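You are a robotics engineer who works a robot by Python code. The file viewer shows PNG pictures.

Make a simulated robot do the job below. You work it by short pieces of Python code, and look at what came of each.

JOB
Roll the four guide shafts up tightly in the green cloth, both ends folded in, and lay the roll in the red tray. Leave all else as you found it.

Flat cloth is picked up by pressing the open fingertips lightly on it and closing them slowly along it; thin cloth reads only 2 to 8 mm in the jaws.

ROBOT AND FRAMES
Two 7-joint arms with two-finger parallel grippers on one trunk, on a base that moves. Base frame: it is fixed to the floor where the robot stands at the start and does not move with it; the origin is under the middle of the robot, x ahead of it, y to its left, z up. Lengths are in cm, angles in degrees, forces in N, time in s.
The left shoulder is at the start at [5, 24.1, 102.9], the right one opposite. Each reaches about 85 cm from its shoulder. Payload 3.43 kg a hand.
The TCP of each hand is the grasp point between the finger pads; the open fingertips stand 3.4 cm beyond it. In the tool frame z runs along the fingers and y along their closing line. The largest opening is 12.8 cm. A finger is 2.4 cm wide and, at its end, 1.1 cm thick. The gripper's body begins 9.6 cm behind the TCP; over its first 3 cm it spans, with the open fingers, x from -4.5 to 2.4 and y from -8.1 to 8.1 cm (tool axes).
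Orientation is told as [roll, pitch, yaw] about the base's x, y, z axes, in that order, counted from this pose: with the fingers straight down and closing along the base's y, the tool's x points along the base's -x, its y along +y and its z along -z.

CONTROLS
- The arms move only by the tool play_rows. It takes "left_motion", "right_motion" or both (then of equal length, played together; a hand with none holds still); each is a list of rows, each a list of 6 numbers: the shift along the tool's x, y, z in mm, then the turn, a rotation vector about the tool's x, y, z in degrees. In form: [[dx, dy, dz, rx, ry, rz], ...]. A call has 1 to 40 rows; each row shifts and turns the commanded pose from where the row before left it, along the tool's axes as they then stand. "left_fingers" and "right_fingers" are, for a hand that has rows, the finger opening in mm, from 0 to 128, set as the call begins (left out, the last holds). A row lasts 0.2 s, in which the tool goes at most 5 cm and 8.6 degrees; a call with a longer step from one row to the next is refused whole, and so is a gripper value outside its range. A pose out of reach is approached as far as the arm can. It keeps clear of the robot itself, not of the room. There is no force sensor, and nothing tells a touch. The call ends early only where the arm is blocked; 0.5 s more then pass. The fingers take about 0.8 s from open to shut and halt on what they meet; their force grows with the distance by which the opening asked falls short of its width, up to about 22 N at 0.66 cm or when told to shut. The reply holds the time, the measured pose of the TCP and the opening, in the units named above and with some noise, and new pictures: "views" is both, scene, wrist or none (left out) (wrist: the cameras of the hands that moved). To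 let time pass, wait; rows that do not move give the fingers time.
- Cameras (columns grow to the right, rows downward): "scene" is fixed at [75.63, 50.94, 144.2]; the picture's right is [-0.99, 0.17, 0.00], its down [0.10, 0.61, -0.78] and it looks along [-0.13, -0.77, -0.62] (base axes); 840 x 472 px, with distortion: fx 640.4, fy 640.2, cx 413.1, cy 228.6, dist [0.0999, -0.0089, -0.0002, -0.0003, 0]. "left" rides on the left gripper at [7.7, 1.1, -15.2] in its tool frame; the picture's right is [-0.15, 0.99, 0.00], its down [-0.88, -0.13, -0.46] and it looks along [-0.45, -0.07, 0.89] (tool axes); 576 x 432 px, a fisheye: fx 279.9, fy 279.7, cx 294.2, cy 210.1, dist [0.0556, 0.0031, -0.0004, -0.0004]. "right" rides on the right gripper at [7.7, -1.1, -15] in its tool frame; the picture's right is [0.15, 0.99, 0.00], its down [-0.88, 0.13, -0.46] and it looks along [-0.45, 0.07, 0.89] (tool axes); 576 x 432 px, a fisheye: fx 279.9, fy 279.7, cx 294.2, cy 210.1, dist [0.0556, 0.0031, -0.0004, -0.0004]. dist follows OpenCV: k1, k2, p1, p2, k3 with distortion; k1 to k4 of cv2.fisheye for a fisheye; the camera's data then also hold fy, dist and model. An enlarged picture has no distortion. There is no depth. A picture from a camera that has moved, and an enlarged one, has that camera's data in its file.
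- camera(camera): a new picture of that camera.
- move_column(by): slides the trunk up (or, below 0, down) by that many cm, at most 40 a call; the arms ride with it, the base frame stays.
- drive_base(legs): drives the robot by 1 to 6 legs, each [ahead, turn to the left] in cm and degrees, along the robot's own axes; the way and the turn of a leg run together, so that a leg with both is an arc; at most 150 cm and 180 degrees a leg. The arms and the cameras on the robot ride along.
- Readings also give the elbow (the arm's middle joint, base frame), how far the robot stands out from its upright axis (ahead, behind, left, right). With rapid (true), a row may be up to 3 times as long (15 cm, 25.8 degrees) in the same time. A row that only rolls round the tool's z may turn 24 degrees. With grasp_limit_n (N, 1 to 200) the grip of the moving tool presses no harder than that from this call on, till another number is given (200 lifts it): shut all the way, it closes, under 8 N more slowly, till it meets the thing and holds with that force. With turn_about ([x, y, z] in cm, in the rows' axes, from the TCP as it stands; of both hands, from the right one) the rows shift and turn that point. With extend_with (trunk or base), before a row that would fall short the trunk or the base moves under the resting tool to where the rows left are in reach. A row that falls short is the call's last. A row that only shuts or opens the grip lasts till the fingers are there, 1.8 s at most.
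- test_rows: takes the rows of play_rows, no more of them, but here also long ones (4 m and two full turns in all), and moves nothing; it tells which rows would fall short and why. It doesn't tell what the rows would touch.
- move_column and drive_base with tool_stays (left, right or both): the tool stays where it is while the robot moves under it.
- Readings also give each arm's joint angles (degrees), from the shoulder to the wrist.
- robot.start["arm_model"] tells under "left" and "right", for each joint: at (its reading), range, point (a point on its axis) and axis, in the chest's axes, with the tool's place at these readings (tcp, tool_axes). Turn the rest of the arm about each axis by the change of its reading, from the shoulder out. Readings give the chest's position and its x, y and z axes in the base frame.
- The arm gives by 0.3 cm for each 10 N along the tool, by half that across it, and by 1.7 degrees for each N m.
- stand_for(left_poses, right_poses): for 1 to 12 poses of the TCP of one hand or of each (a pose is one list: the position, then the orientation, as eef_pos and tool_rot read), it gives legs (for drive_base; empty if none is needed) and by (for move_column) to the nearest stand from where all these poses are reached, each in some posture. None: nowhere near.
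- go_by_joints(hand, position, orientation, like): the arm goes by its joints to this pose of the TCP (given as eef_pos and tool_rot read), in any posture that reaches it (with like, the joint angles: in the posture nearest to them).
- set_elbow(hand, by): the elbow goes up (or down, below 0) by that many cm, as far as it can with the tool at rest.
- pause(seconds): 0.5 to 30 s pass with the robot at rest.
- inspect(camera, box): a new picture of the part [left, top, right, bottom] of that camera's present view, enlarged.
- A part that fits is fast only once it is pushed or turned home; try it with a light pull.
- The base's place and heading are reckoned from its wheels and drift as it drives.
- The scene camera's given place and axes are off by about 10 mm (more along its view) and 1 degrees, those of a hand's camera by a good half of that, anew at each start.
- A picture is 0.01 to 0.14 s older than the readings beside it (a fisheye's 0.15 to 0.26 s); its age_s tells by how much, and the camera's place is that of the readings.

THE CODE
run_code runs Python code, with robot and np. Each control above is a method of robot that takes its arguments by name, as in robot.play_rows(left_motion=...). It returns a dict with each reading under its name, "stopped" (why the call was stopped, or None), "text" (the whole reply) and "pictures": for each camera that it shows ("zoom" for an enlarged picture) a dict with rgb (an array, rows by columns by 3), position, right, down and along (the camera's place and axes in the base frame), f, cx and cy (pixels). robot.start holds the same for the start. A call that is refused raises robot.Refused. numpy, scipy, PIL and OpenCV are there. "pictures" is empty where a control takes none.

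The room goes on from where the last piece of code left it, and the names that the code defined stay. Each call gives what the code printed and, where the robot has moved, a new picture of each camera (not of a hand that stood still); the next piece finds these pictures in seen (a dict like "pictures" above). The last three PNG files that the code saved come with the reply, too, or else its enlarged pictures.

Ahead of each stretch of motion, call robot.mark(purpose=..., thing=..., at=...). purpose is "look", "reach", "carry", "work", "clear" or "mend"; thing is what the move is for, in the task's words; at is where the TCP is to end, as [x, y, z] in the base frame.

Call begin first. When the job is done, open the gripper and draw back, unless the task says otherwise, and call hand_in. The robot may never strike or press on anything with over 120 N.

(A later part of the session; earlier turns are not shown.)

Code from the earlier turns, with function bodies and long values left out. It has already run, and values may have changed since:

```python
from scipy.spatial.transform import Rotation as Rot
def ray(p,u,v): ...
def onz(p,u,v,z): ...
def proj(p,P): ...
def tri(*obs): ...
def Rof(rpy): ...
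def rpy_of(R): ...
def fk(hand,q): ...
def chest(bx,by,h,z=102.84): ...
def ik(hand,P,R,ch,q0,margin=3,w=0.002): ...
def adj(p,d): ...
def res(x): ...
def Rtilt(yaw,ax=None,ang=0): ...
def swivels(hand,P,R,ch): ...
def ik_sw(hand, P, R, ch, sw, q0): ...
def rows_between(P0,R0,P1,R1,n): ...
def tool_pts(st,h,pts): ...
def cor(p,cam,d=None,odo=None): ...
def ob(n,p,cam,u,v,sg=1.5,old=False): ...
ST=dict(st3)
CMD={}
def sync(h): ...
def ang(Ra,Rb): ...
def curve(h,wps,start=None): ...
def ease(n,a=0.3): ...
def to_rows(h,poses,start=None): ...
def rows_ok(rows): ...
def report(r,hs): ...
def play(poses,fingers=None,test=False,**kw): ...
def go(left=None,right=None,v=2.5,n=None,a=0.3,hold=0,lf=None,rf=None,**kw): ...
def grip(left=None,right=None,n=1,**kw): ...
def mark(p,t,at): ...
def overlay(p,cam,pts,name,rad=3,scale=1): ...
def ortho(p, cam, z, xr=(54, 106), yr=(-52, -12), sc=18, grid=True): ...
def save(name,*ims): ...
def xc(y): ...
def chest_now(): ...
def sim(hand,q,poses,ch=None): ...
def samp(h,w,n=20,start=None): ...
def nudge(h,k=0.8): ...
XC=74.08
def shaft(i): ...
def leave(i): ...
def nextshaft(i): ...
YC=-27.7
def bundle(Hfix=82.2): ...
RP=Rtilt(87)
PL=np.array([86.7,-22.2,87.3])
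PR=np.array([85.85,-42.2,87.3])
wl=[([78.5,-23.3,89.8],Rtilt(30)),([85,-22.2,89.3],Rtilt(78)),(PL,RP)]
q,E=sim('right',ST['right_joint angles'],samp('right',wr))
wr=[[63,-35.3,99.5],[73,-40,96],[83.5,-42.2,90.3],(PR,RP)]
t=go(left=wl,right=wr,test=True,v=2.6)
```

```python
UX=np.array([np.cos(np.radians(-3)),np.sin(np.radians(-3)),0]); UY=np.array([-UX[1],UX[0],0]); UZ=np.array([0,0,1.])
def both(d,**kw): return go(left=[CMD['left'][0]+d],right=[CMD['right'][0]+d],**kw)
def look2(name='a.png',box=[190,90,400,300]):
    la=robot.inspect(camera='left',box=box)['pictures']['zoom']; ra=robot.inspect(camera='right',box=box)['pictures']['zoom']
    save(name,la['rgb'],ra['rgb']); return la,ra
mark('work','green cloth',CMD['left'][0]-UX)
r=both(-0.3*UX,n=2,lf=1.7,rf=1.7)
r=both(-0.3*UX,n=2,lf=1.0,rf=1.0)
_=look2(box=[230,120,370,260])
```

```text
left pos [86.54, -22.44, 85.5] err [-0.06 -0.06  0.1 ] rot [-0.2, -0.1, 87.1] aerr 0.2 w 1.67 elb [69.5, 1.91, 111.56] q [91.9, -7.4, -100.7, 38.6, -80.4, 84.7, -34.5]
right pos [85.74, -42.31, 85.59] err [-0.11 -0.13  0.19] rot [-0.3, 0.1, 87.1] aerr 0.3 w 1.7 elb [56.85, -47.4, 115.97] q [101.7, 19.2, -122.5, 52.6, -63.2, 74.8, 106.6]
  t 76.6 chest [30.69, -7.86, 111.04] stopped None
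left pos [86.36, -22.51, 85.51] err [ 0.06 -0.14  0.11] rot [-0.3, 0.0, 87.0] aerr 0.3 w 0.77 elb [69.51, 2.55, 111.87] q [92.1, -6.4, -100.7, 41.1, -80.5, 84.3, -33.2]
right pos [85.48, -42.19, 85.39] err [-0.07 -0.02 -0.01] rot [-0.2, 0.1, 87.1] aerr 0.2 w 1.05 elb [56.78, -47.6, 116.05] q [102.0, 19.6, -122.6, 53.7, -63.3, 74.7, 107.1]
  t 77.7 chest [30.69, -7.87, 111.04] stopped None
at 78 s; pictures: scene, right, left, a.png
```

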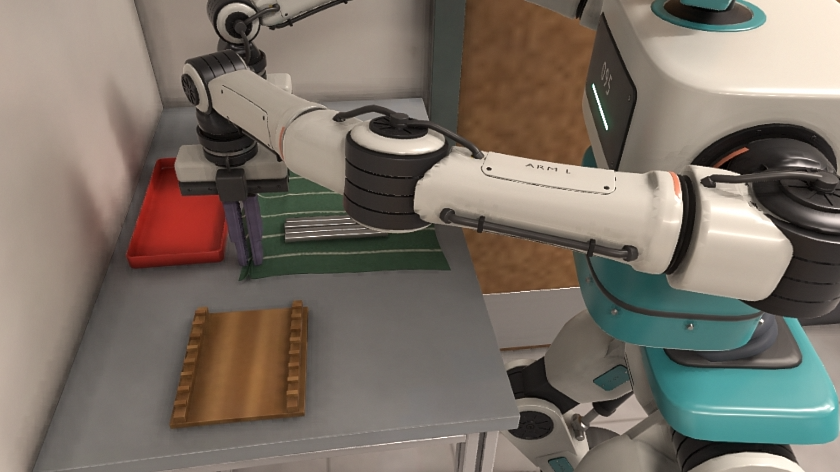

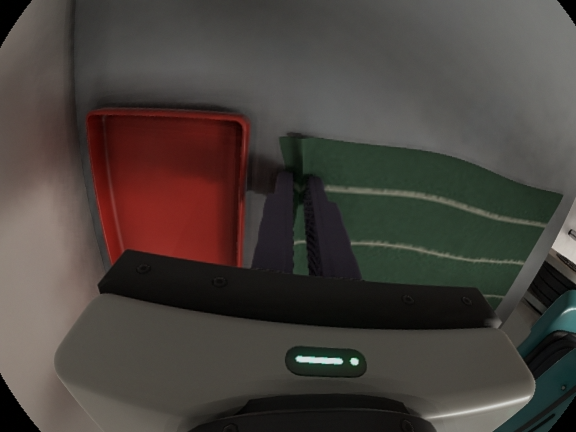

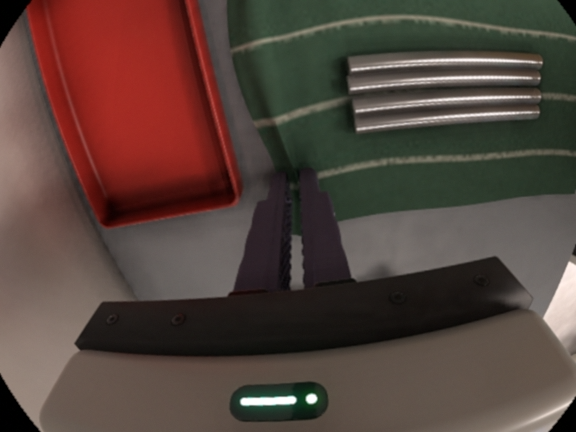

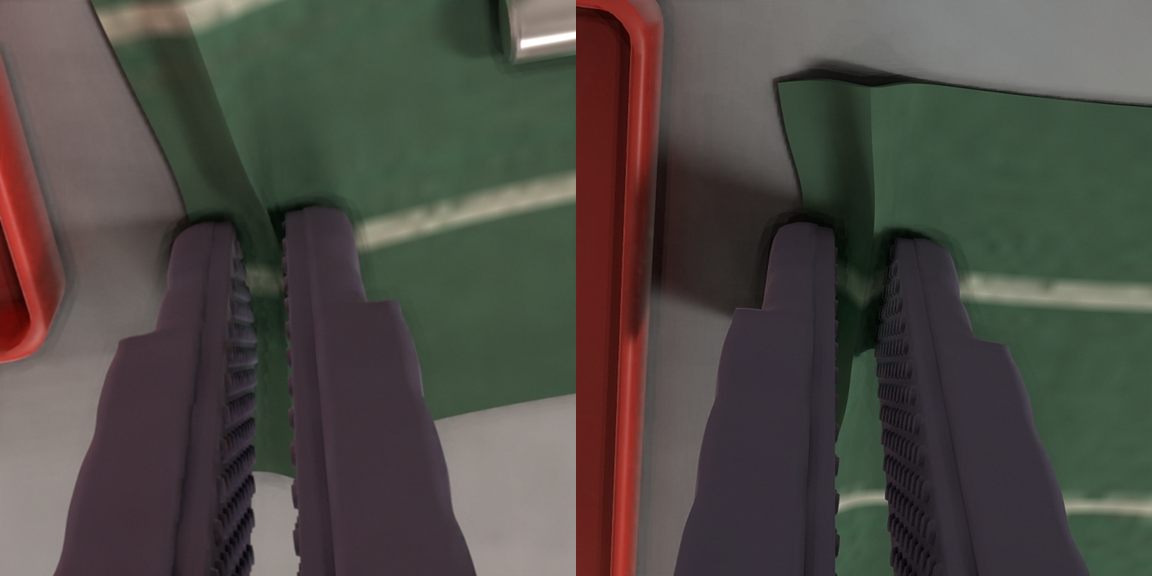

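```python
r=both(-0.2*UX,n=3,lf=0,rf=0)
L0p=CMD['left'][0].copy(); R0p=CMD['right'][0].copy(); L0p[2]=R0p[2]=85.6
def arc(pts,**kw): return go(left=[L0p+a*UX+b*UZ for a,b in pts],right=[R0p+a*UX+b*UZ for a,b in pts],**kw)
mark('work','green cloth',L0p-7*UX+1.8*UZ)
r=arc([(-0.3,0.8),(-1.3,2.1),(-3.0,3.0)],n=6)
_=look2(box=[170,40,430,300])
```

```text
left pos [86.15, -22.46, 85.54] err [ 0.05 -0.1   0.14] rot [-0.1, 0.1, 87.0] aerr 0.1 w 0.22 elb [69.65, 2.67, 111.72] q [92.1, -6.1, -100.6, 41.8, -80.4, 84.2, -32.9]
right pos [85.39, -42.14, 85.54] err [0.04 0.02 0.14] rot [-0.4, -0.1, 87.1] aerr 0.4 w 0.25 elb [56.56, -47.9, 116.19] q [102.3, 20.1, -122.7, 54.9, -63.5, 74.2, 107.6]
  t 83.6 chest [30.69, -7.86, 111.04] stopped None
left pos [83.09, -22.17, 88.44] err [-0.02  0.03 -0.16] rot [0.1, 0.0, 87.0] aerr 0.1 w 0.22 elb [70.34, 5.0, 113.92] q [96.1, -1.7, -99.3, 54.5, -79.3, 85.9, -24.7]
right pos [82.3, -42.02, 88.71] err [-0.06 -0.02  0.11] rot [0.1, -0.1, 87.0] aerr 0.1 w 0.25 elb [54.55, -49.84, 119.43] q [109.4, 25.2, -124.8, 66.7, -62.6, 74.5, 112.3]
  t 85.3 chest [30.68, -7.7, 110.85] stopped None
at 85 s; pictures: scene, right, left, a.png
```

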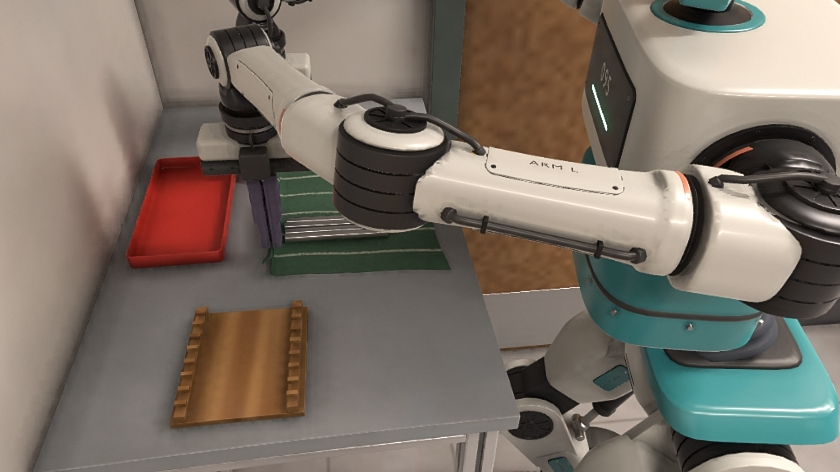

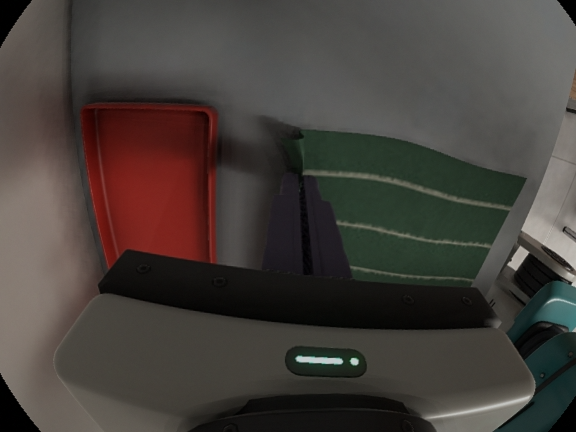

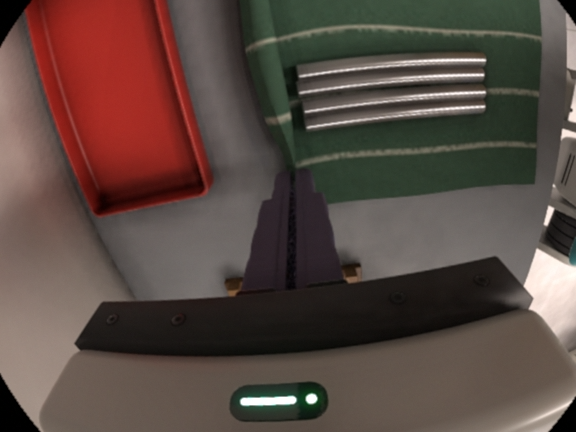

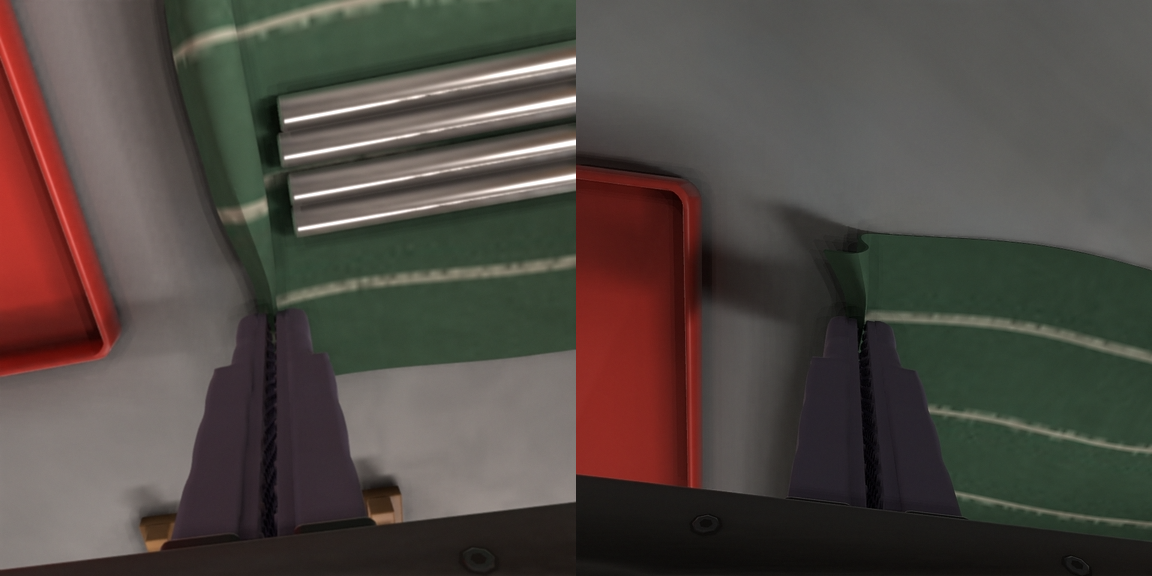

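```python
def tipP(tip,R): return np.array(tip)-3.4*R[:,2]
def lean(deg): return Rot.from_rotvec(np.radians(deg)*UY).as_matrix()@RP   # <0: hand toward the robot
def arcT(pts,**kw):
    f=lambda P0:[(tipP(P0+a*UX+(b-3.4)*UZ,lean(t)),lean(t)) for a,b,t in pts]
    return go(left=f(L0p),right=f(R0p),**kw)
r=arcT([(-4.7,3.2,-6),(-6.2,2.7,-12),(-7.2,2.1,-15)],n=7)
_=look2(box=[170,20,430,280])
```

```text
left pos [78.14, -21.96, 87.47] err [ 0.11 -0.02 -0.11] rot [-15.0, -0.2, 87.3] aerr 0.4 w 0.22 elb [70.81, 7.61, 117.11] q [102.2, 3.2, -105.8, 84.5, -91.4, 76.6, 1.8]
right pos [77.19, -41.8, 87.56] err [-0.09 -0.06 -0.02] rot [-15.1, 0.0, 87.0] aerr 0.1 w 0.25 elb [47.14, -56.92, 119.66] q [114.8, 43.2, -124.4, 100.7, -85.9, 59.5, 134.2]
  t 86.9 chest [30.66, -7.71, 110.82] stopped None
at 87 s; pictures: scene, right, left, a.png
```

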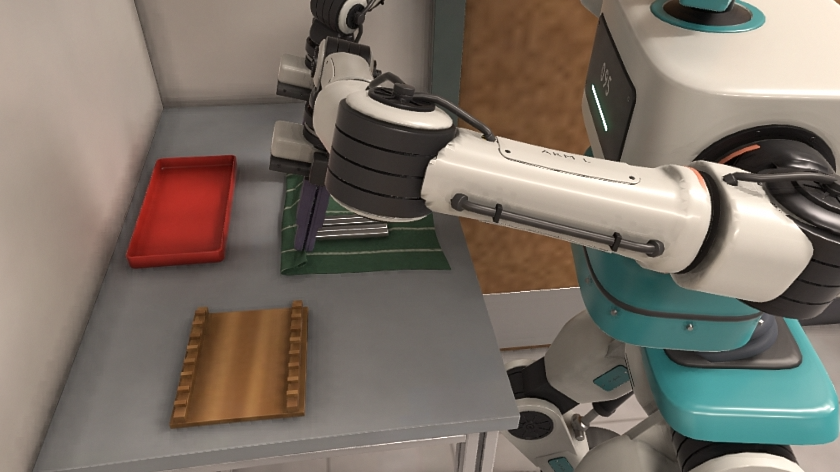

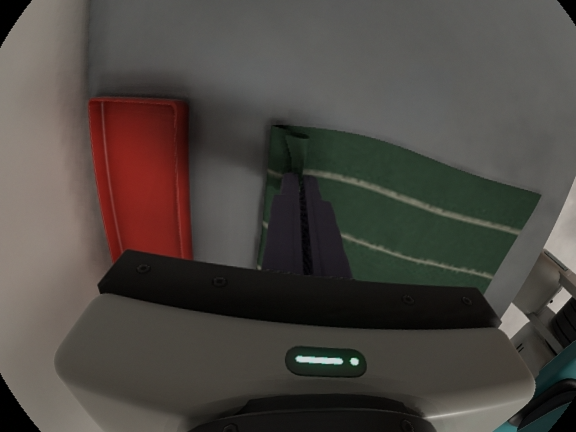

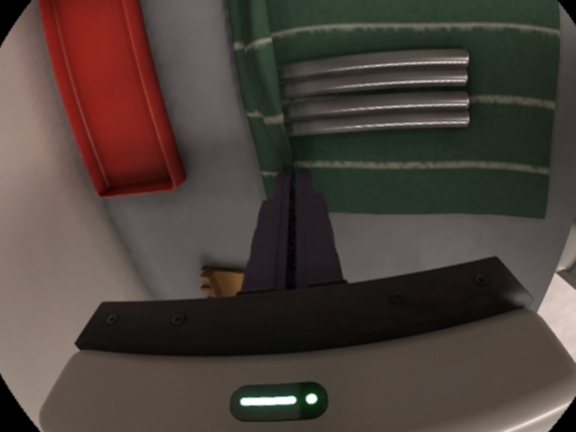

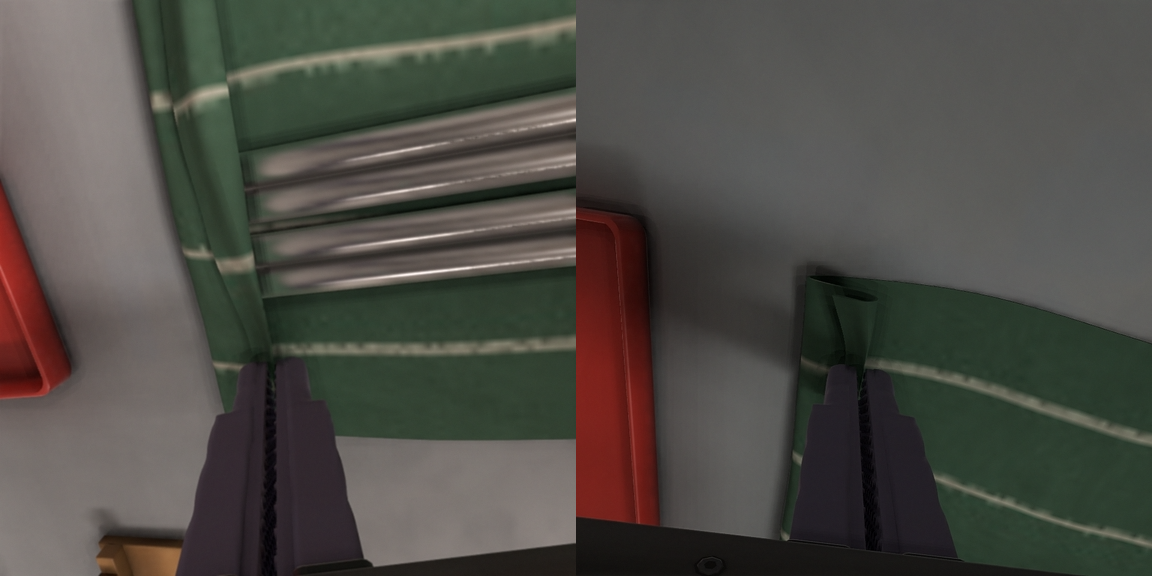

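```python
r=arcT([(-7.7,1.3,-5)],n=4)
r=arcT([(-8.2,1.3,0)],n=3,lf=3.2,rf=3.2,hold=1)
la,ra=look2(box=[170,20,430,280])
```

```text
left pos [78.18, -22.02, 86.77] err [ 0.06 -0.08 -0.12] rot [-4.9, 0.2, 87.5] aerr 0.5 w 0.22 elb [71.08, 7.45, 115.23] q [98.6, 3.1, -102.9, 75.7, -83.4, 79.4, -8.1]
right pos [77.46, -41.75, 86.94] err [ 0.09 -0.01  0.05] rot [-5.1, 0.3, 87.1] aerr 0.3 w 0.25 elb [49.78, -55.08, 119.24] q [111.3, 37.5, -122.4, 89.7, -75.5, 67.9, 125.6]
  t 88.3 chest [30.67, -7.7, 110.82] stopped None
left pos [77.95, -21.92, 86.87] err [ 0.04  0.01 -0.03] rot [0.0, 0.1, 87.3] aerr 0.3 w 3.21 elb [70.74, 7.34, 114.26] q [97.1, 2.4, -101.3, 70.9, -79.6, 81.9, -12.6]
right pos [77.21, -41.71, 86.83] err [ 0.05  0.02 -0.07] rot [0.0, 0.0, 87.0] aerr 0.0 w 3.26 elb [50.87, -54.22, 118.59] q [109.7, 35.1, -121.5, 84.3, -71.1, 72.6, 121.8]
  t 89.2 chest [30.68, -7.71, 110.82] stopped None
at 89 s; pictures: scene, right, left, a.png
```

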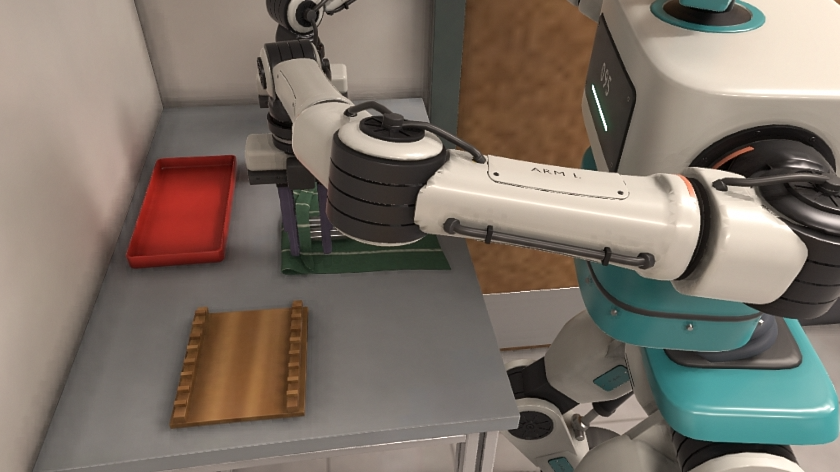

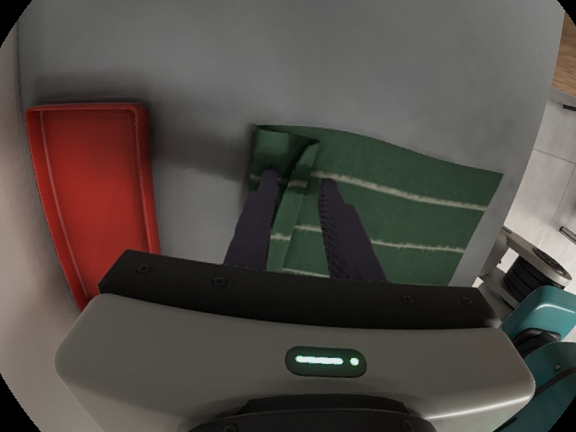

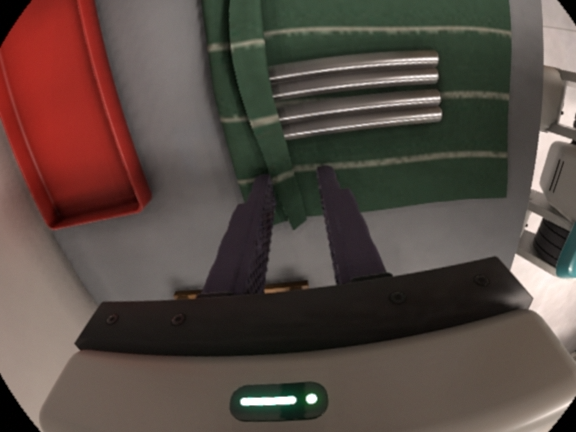

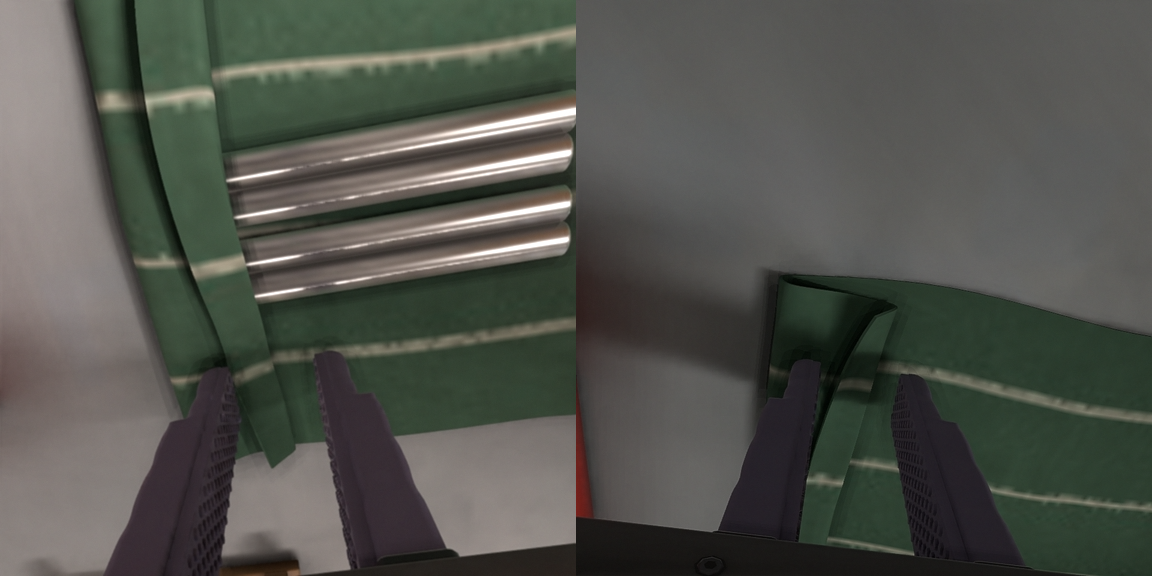

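```python
r=arcT([(-9.2,0.85,0),(-11,0.75,0),(-12.6,0.85,0)],n=8)
la,ra=look2(box=[130,0,430,300])
```

```text
left pos [73.41, -21.85, 86.53] err [-0.11 -0.15  0.08] rot [-0.1, 0.1, 87.3] aerr 0.3 w 3.21 elb [70.93, 7.84, 114.56] q [97.9, 4.2, -101.5, 82.0, -80.7, 80.3, -3.4]
right pos [72.71, -41.55, 86.62] err [-0.06 -0.05  0.17] rot [-0.1, 0.0, 87.0] aerr 0.1 w 3.26 elb [48.45, -55.98, 119.25] q [112.7, 41.5, -123.1, 96.7, -74.4, 71.1, 127.8]
  t 91.3 chest [30.67, -7.7, 110.82] stopped None
at 91 s; pictures: scene, right, left, a.png
```

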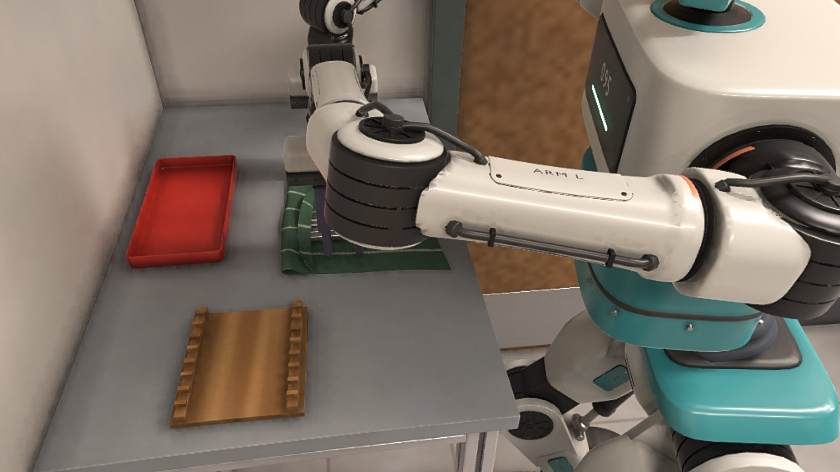

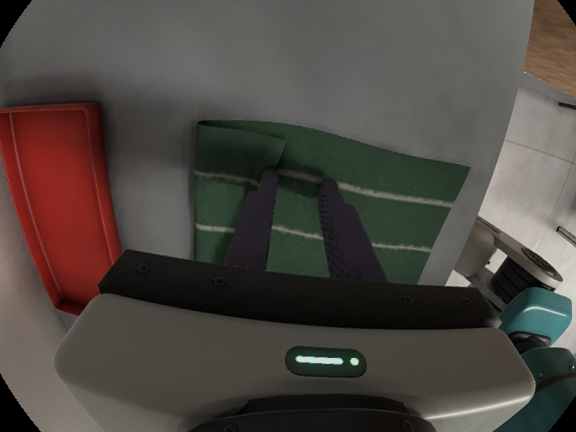

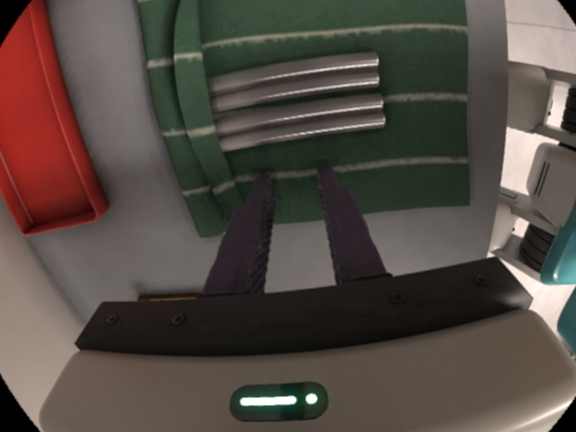

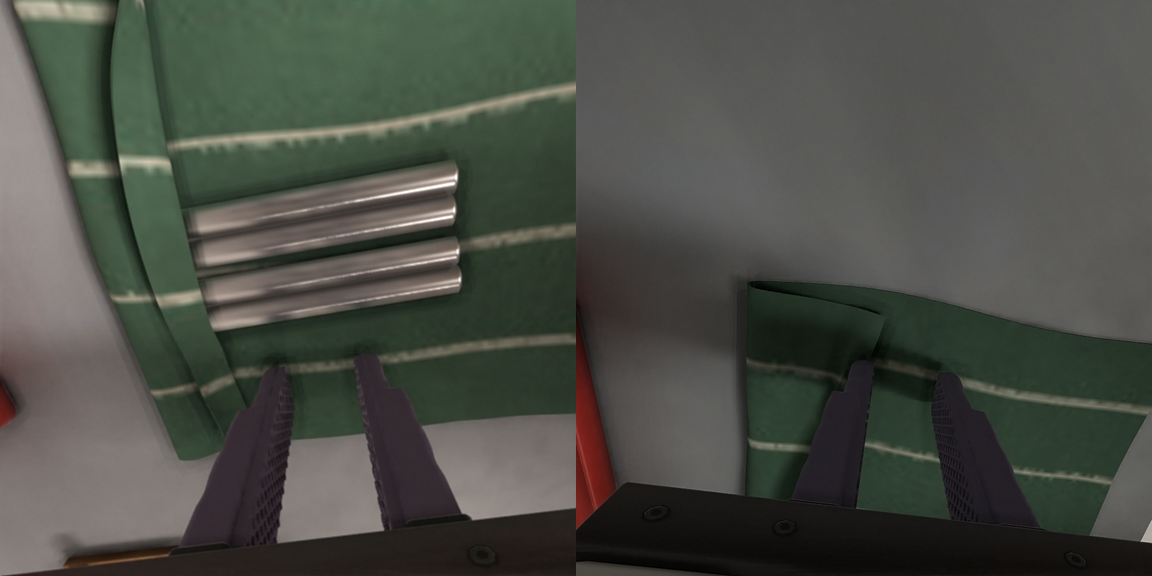

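```python
zz=robot.inspect(camera='scene',box=[250,170,390,290])['pictures']['zoom']
la=robot.inspect(camera='left',box=[120,0,300,250])['pictures']['zoom']
save('a.png',zz['rgb'],la['rgb'])
save('b.png',ortho(seen['left'],'left',83.4,(64,88),(-46,-14),20),ortho(seen['right'],'right',82.5,(64,88),(-50,-30),20))
```

```text
at 91 s; pictures: a.png, b.png
```

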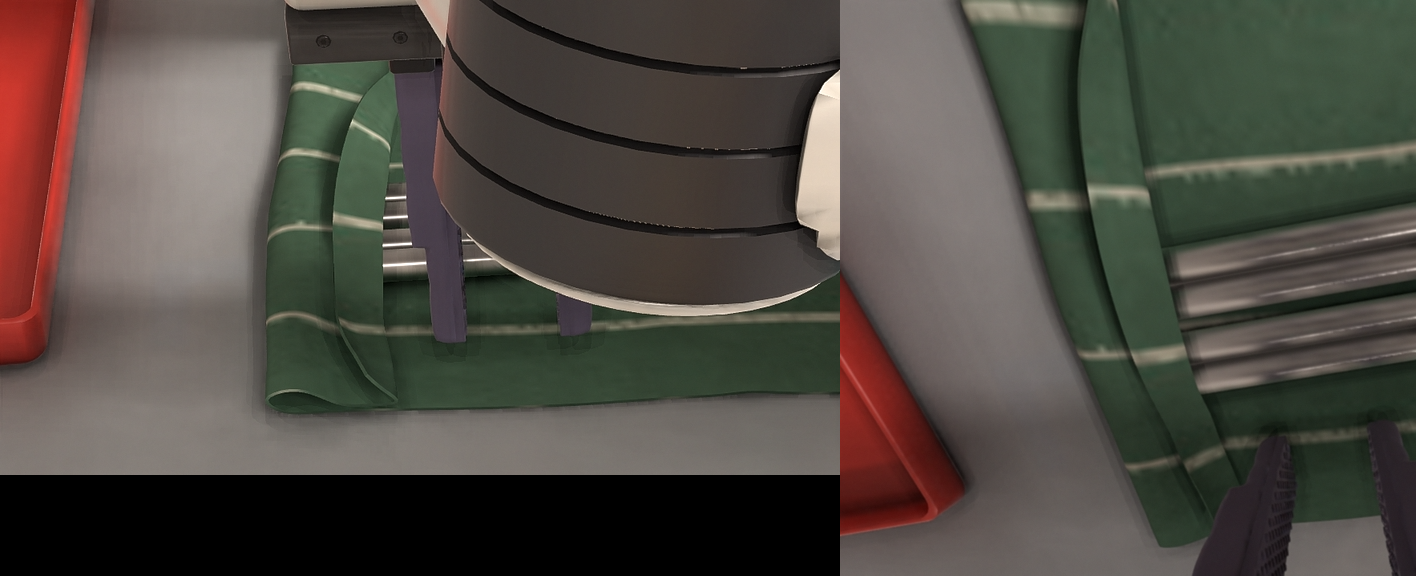

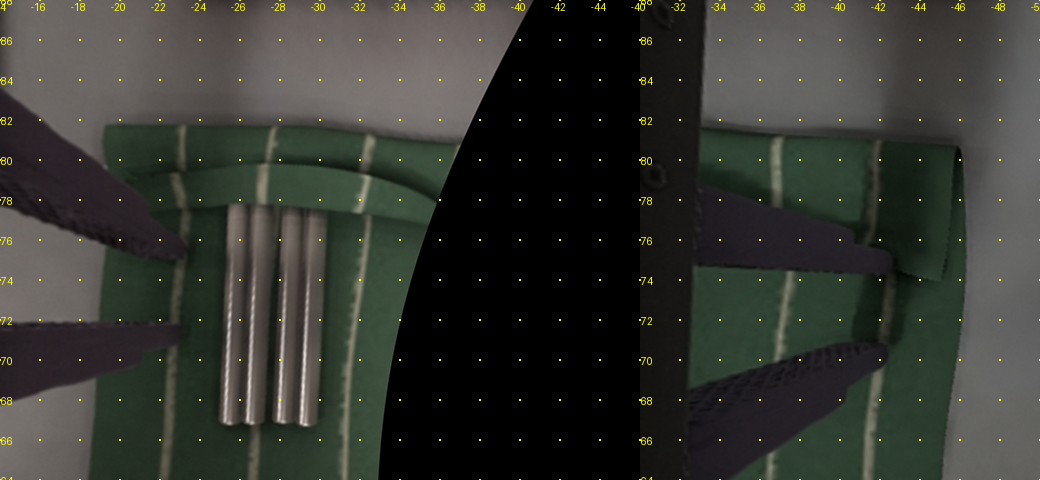

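```python
print(tri((cor(zz,'scene'),334,216),(cor(la,'left'),290,356)),tri((cor(zz,'scene'),354,120),(cor(la,'left'),248,191)))
mark('clear','green cloth',CMD['left'][0]+[-1,0,2.8])
r=both(np.array([-1,0,2.8]),n=4)
mark('reach','green cloth',[65.7,-20.2,89.2])
r=robot.drive_base(legs=[[-7,0]]); ST.update({k:v for k,v in r.items() if k!='pictures'}); sync('left'); sync('right'); print(r['text'])
```

```text
(array([ 79.56, -27.29,  83.84]), [0.08, 0.08]) (array([ 78.6 , -32.12,  84.65]), [0.07, 0.07])
left pos [72.46, -21.59, 89.28] err [-0.06  0.11  0.03] rot [-0.1, 0.1, 87.3] aerr 0.3 w 3.21 elb [70.67, 8.38, 116.21] q [100.5, 4.6, -99.4, 83.9, -78.6, 82.6, -1.9]
right pos [71.68, -41.55, 89.22] err [-0.09 -0.05 -0.03] rot [-0.1, 0.0, 87.0] aerr 0.1 w 3.26 elb [46.65, -56.57, 120.46] q [116.1, 43.4, -122.0, 99.1, -73.0, 74.4, 128.1]
  t 92.6 chest [30.67, -7.7, 110.82] stopped None
time_s: 94.2
left_eef_pos: [65.51, -20.06, 89.23]
left_tool_rot: [-0.1, 0.1, 87.3]
left_width: 3.21
left_joint angles: [100.5, 4.5, -99.5, 83.8, -78.7, 82.6, -1.9]
left_elbow: [63.96, 9.71, 116.34]
right_eef_pos: [64.68, -40.02, 89.34]
right_tool_rot: [-0.1, 0.0, 87.0]
right_width: 3.26
right_joint angles: [116.1, 43.3, -122.0, 99.0, -73.0, 74.4, 128.1]
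right_elbow: [39.72, -55.04, 120.36]
trunk travel left (down, up): [-28.0, 12.1]
robot x, y, heading: [23.63, -6.22, -13.0]
stands out: [54.4, 28.0, 30.4, 51.5]
chest position: [23.78, -6.11, 110.83]
chest axes: [[0.9744, -0.2249, 0.0004], [0.2249, 0.9744, 0.0], [-0.0004, 0.0001, 1.0]]
at 94 s; pictures: scene, right, left
```

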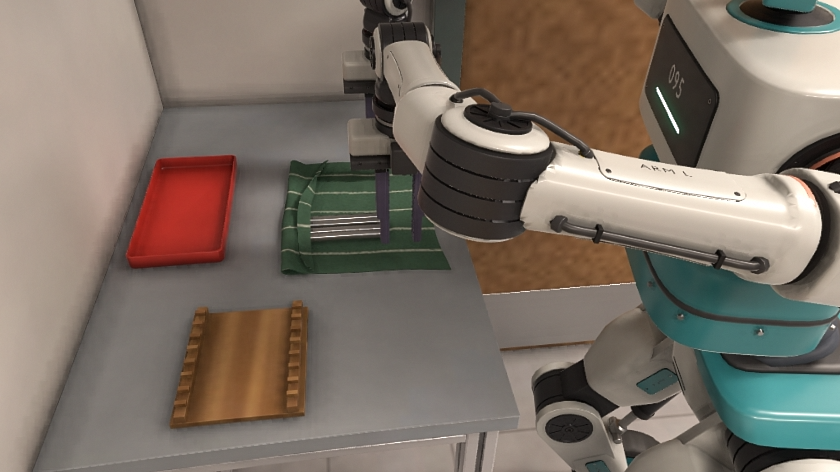

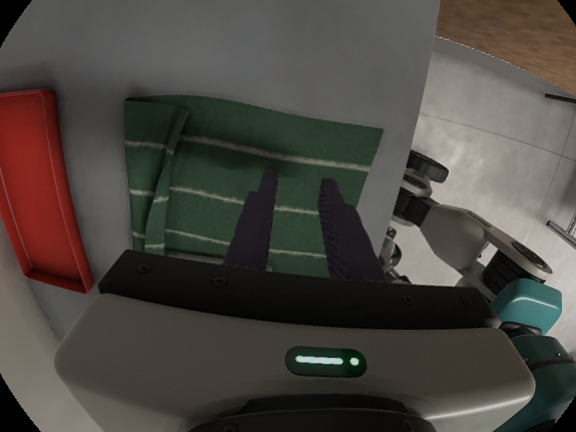

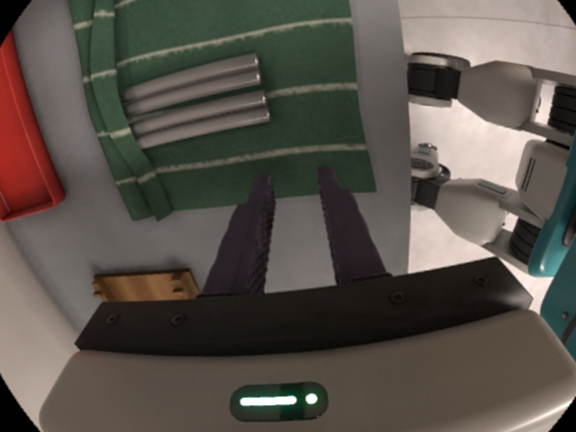

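```python
save('a.png',ortho(seen['left'],'left',82.2,(54,86),(-40,-14),22),ortho(seen['right'],'right',82.2,(54,86),(-50,-26),22))
```

```text
at 94 s; pictures: a.png
```

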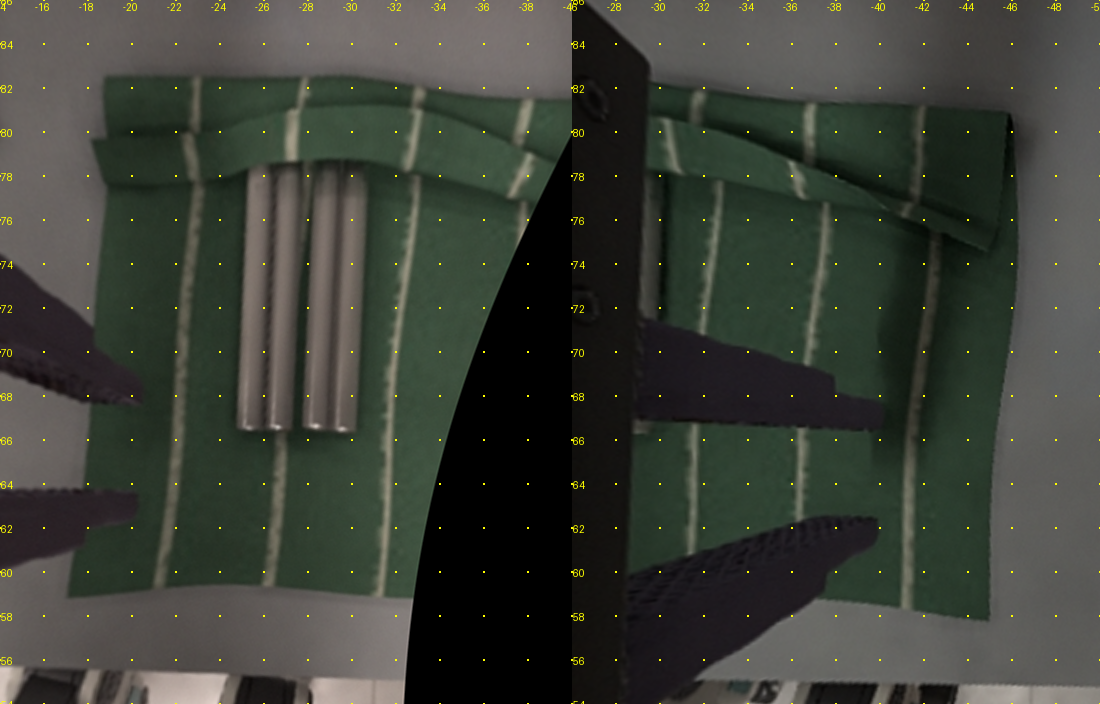

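```python
PL=np.array([61.1,-21.4,85.4]); PR=np.array([60.15,-41.0,85.4])
mark('reach','green cloth',PL)
r=go(left=[(PL+[0.9,0.3,2.2],RP),PL+[0,0,0.8],PL],right=[(PR+[0.9,0.2,2.2],RP),PR+[0,0,0.8],PR],n=8,hold=1,lf=2.4,rf=2.4)
_=look2(box=[230,120,370,260])
```

```text
left pos [61.03, -21.43, 85.48] err [-0.07 -0.03  0.08] rot [-0.2, 0.1, 87.0] aerr 0.2 w 2.42 elb [63.57, 8.13, 114.75] q [97.8, 1.3, -101.7, 88.9, -82.0, 78.6, 5.9]
right pos [60.14, -40.99, 85.61] err [-0.01  0.01  0.21] rot [-0.1, 0.1, 87.0] aerr 0.1 w 2.46 elb [36.95, -57.55, 118.73] q [115.0, 50.5, -125.2, 109.4, -79.7, 70.6, 132.3]
  t 96.1 chest [23.73, -6.09, 110.85] stopped None
at 96 s; pictures: scene, right, left, a.png
```

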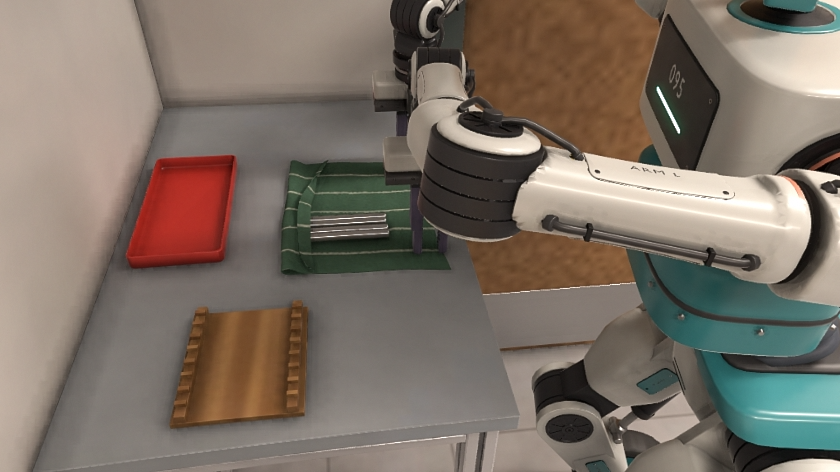

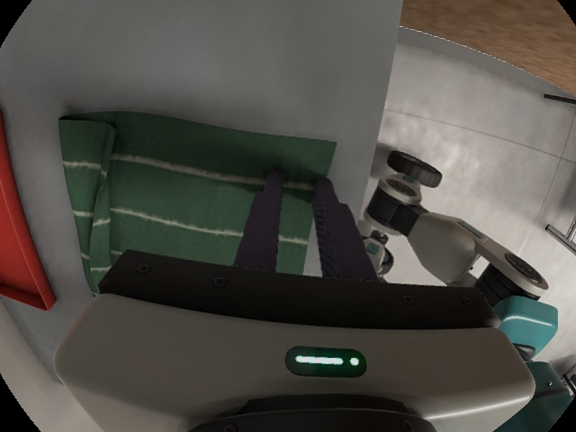

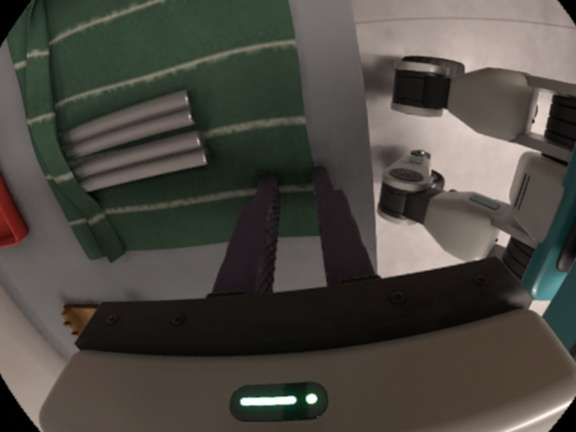

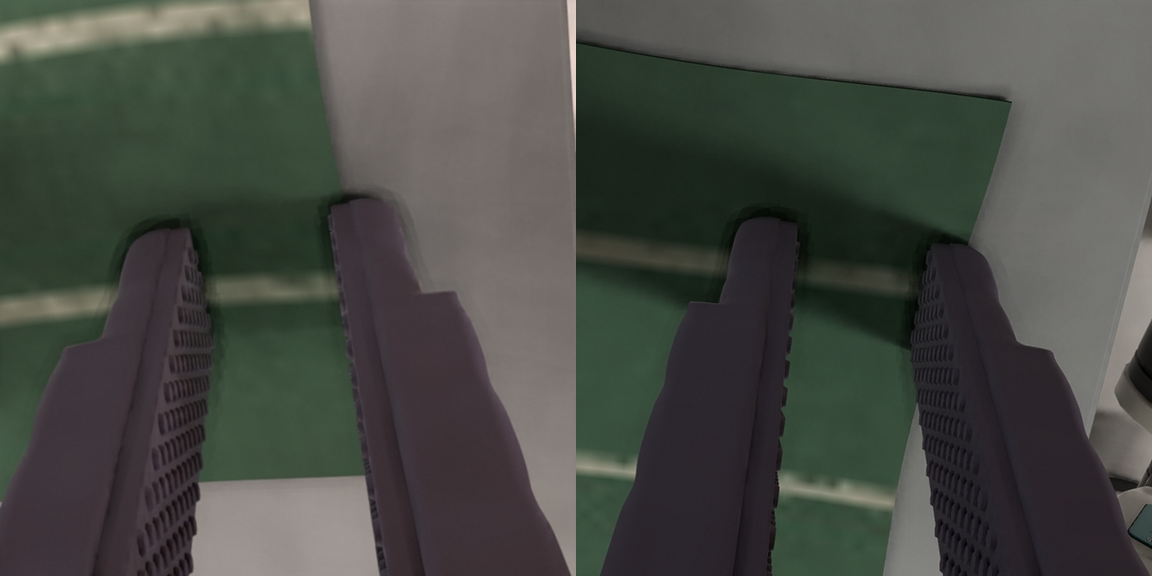

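```python
mark('work','green cloth',CMD['left'][0]+UX)
r=go(left=[CMD['left'][0]+0.15*UX-0.15*UZ],right=[CMD['right'][0]+0.15*UX-0.03*UZ],n=2,lf=1.75,rf=1.75)
r=both(0.35*UX,n=2,lf=1.0,rf=1.0)
_=look2(box=[230,120,370,260])
```

```text
left pos [61.3, -21.39, 85.56] err [0.05 0.02 0.31] rot [-0.2, 0.2, 87.1] aerr 0.3 w 1.77 elb [63.67, 8.14, 114.61] q [97.8, 1.3, -101.7, 88.6, -82.0, 78.7, 5.7]
right pos [60.27, -41.04, 85.65] err [-0.03 -0.03  0.28] rot [-0.1, 0.1, 86.9] aerr 0.2 w 1.77 elb [36.94, -57.32, 119.15] q [114.9, 50.3, -125.1, 109.0, -79.6, 70.6, 132.2]
  t 97.2 chest [23.67, -6.13, 110.91] stopped None
left pos [61.37, -21.49, 85.59] err [-0.23 -0.06  0.34] rot [0.2, 0.1, 86.7] aerr 0.4 w 0.78 elb [63.37, 8.25, 114.71] q [97.6, 1.3, -101.6, 87.6, -81.6, 78.9, 4.6]
right pos [60.71, -40.97, 85.56] err [0.06 0.06 0.19] rot [0.0, 0.1, 86.9] aerr 0.1 w 0.81 elb [37.43, -57.1, 118.43] q [114.6, 49.7, -125.0, 108.2, -79.3, 70.7, 131.9]
  t 98.5 chest [23.65, -6.12, 110.91] stopped None
at 98 s; pictures: scene, right, left, a.png
```

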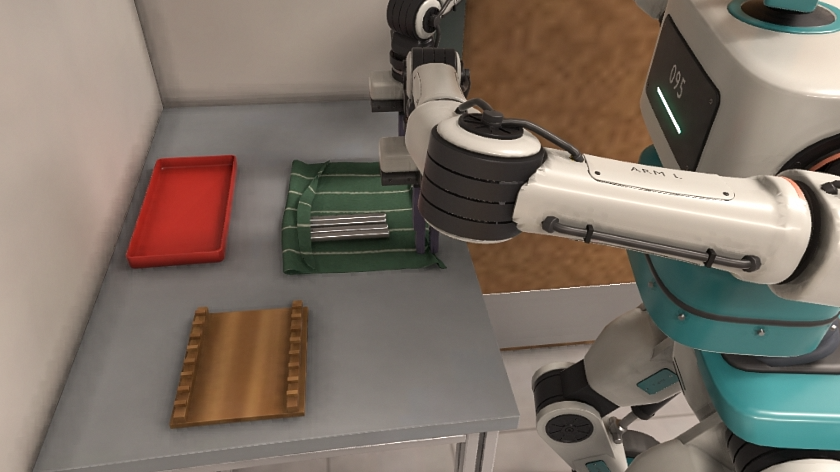

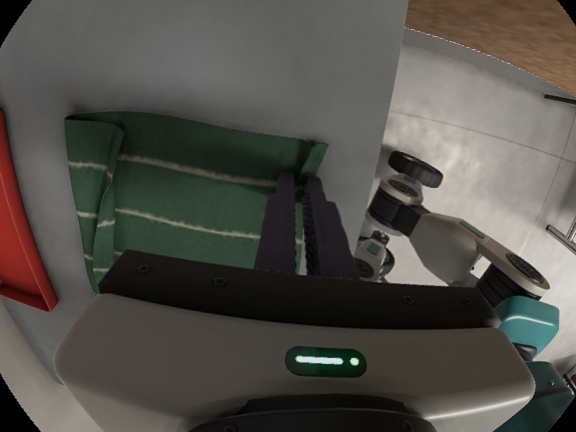

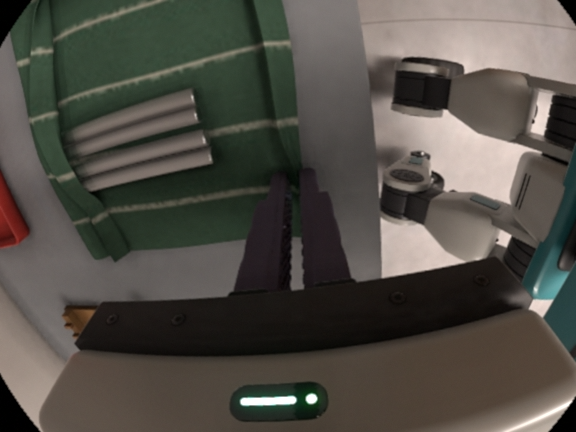

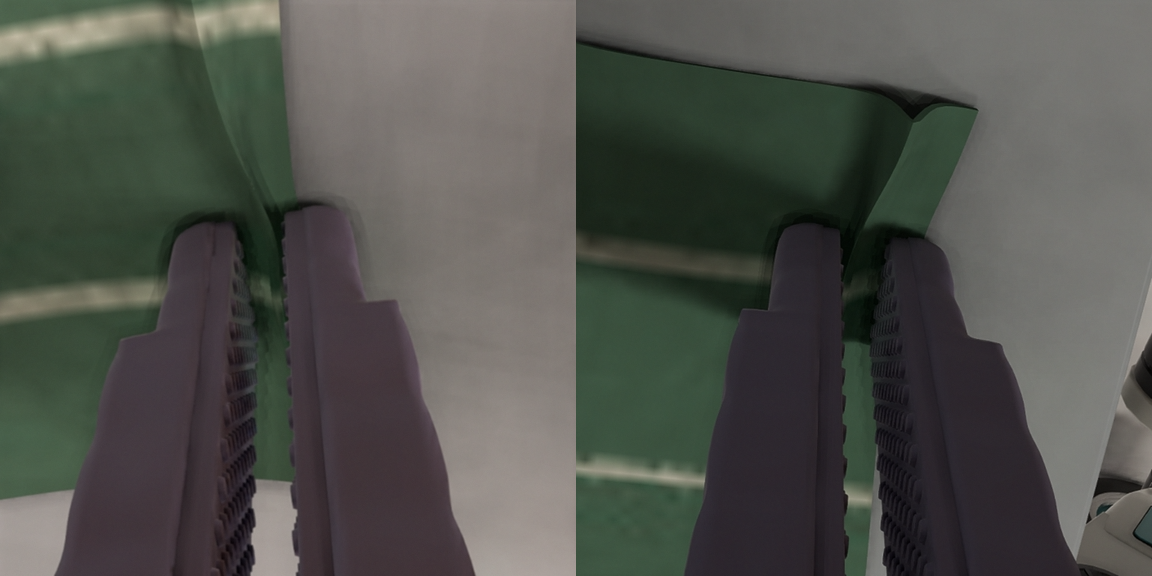

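```python
r=both(0.1*UX,n=3,lf=0,rf=0)
assert min(r['left_width'],r['right_width'])>0.12
L0p=CMD['left'][0].copy(); R0p=CMD['right'][0].copy(); L0p[2]=R0p[2]=85.6
mark('work','green cloth',L0p+8.5*UX+1.6*UZ)
r=arcT([(0.3,0.9,0),(1.4,2.4,0),(3.3,3.4,2),(5.3,3.6,7),(7.1,3.0,12),(8.3,2.1,15)],n=14)
_=look2(box=[150,20,430,300])
```

```text
left pos [61.61, -21.53, 85.61] err [-0.09 -0.1   0.36] rot [-0.1, 0.2, 86.8] aerr 0.3 w 0.23 elb [63.92, 7.76, 114.77] q [97.6, 1.3, -101.6, 87.7, -81.8, 78.9, 4.7]
right pos [60.79, -40.87, 85.54] err [0.04 0.16 0.17] rot [0.1, 0.1, 86.9] aerr 0.2 w 0.23 elb [37.58, -57.4, 118.6] q [114.5, 49.5, -124.8, 107.9, -79.2, 70.8, 131.9]
  t 104.3 chest [23.68, -6.13, 110.9] stopped None
left pos [70.88, -21.97, 87.52] err [ 0.01 -0.06 -0.06] rot [14.9, -0.1, 87.0] aerr 0.1 w 0.22 elb [62.58, 4.04, 112.01] q [92.4, -6.4, -96.6, 46.1, -70.4, 93.7, -27.8]
right pos [69.87, -41.55, 87.6] err [-0.05 -0.04  0.02] rot [14.8, 0.2, 86.8] aerr 0.3 w 0.23 elb [47.7, -48.88, 116.88] q [104.6, 26.2, -120.3, 63.4, -62.0, 89.4, 110.2]
  t 107.6 chest [23.53, -6.24, 110.91] stopped None
at 108 s; pictures: scene, right, left, a.png
```

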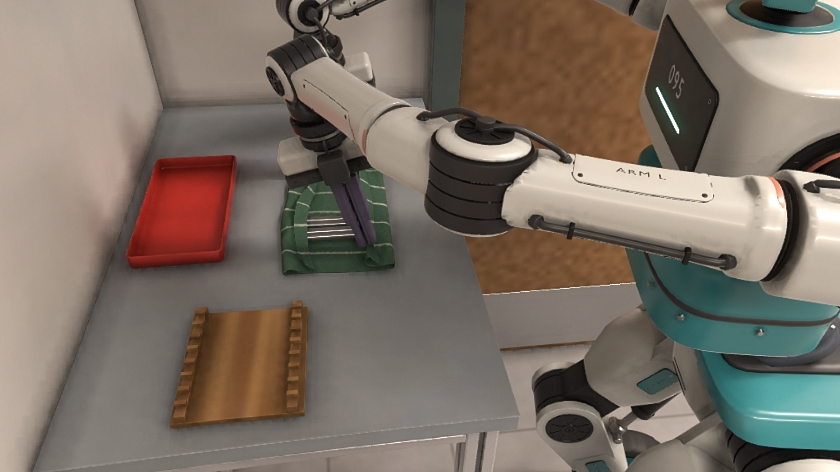

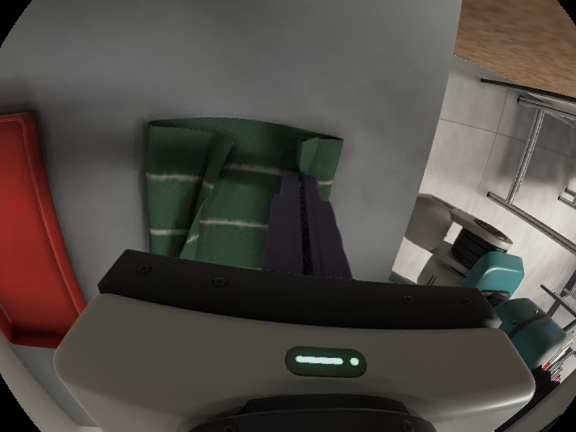

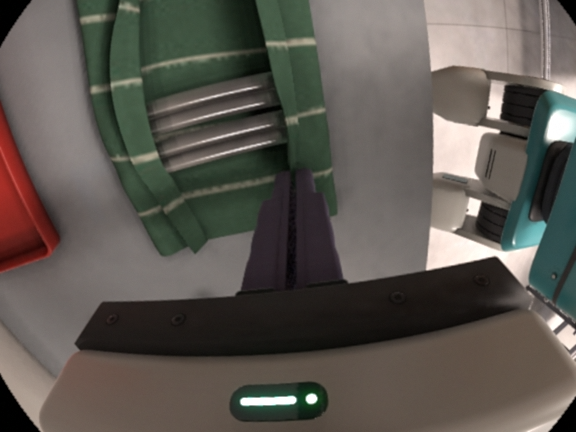

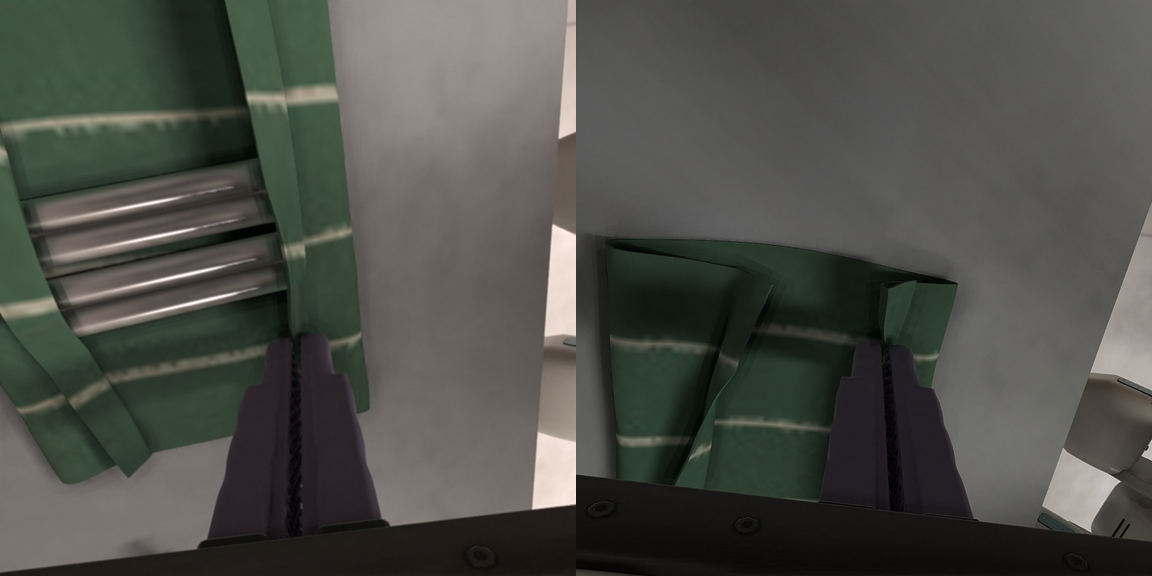

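```python
r=arcT([(8.9,1.5,8)],n=3)
mark('clear','green cloth',L0p+9.6*UX+2*UZ)
r=arcT([(9.6,2.0,0)],n=4,lf=3.6,rf=3.6,hold=2)
la,ra=look2(box=[130,0,430,300])
```

```text
left pos [70.97, -21.89, 86.92] err [-0.09  0.03 -0.15] rot [8.2, 0.1, 87.0] aerr 0.2 w 0.22 elb [62.91, 5.62, 112.6] q [93.9, -3.1, -98.3, 56.4, -74.4, 88.0, -21.7]
right pos [70.14, -41.38, 87.09] err [0.03 0.14 0.02] rot [8.2, -0.2, 86.9] aerr 0.3 w 0.23 elb [45.79, -50.55, 117.72] q [106.6, 30.9, -120.4, 72.5, -65.6, 81.9, 114.2]
  t 108.6 chest [23.51, -6.23, 110.91] stopped None
left pos [71.44, -21.91, 87.48] err [ 0.15  0.02 -0.12] rot [0.1, 0.1, 86.9] aerr 0.2 w 3.62 elb [63.33, 6.91, 114.22] q [96.8, -0.9, -100.2, 65.7, -79.5, 83.5, -14.7]
right pos [70.44, -41.48, 87.59] err [ 0.1   0.05 -0.01] rot [0.1, -0.2, 86.9] aerr 0.2 w 3.62 elb [43.24, -52.73, 118.55] q [109.7, 36.0, -120.7, 82.3, -70.9, 74.3, 119.3]
  t 109.8 chest [23.52, -6.24, 110.91] stopped None
at 110 s; pictures: scene, right, left, a.png
```

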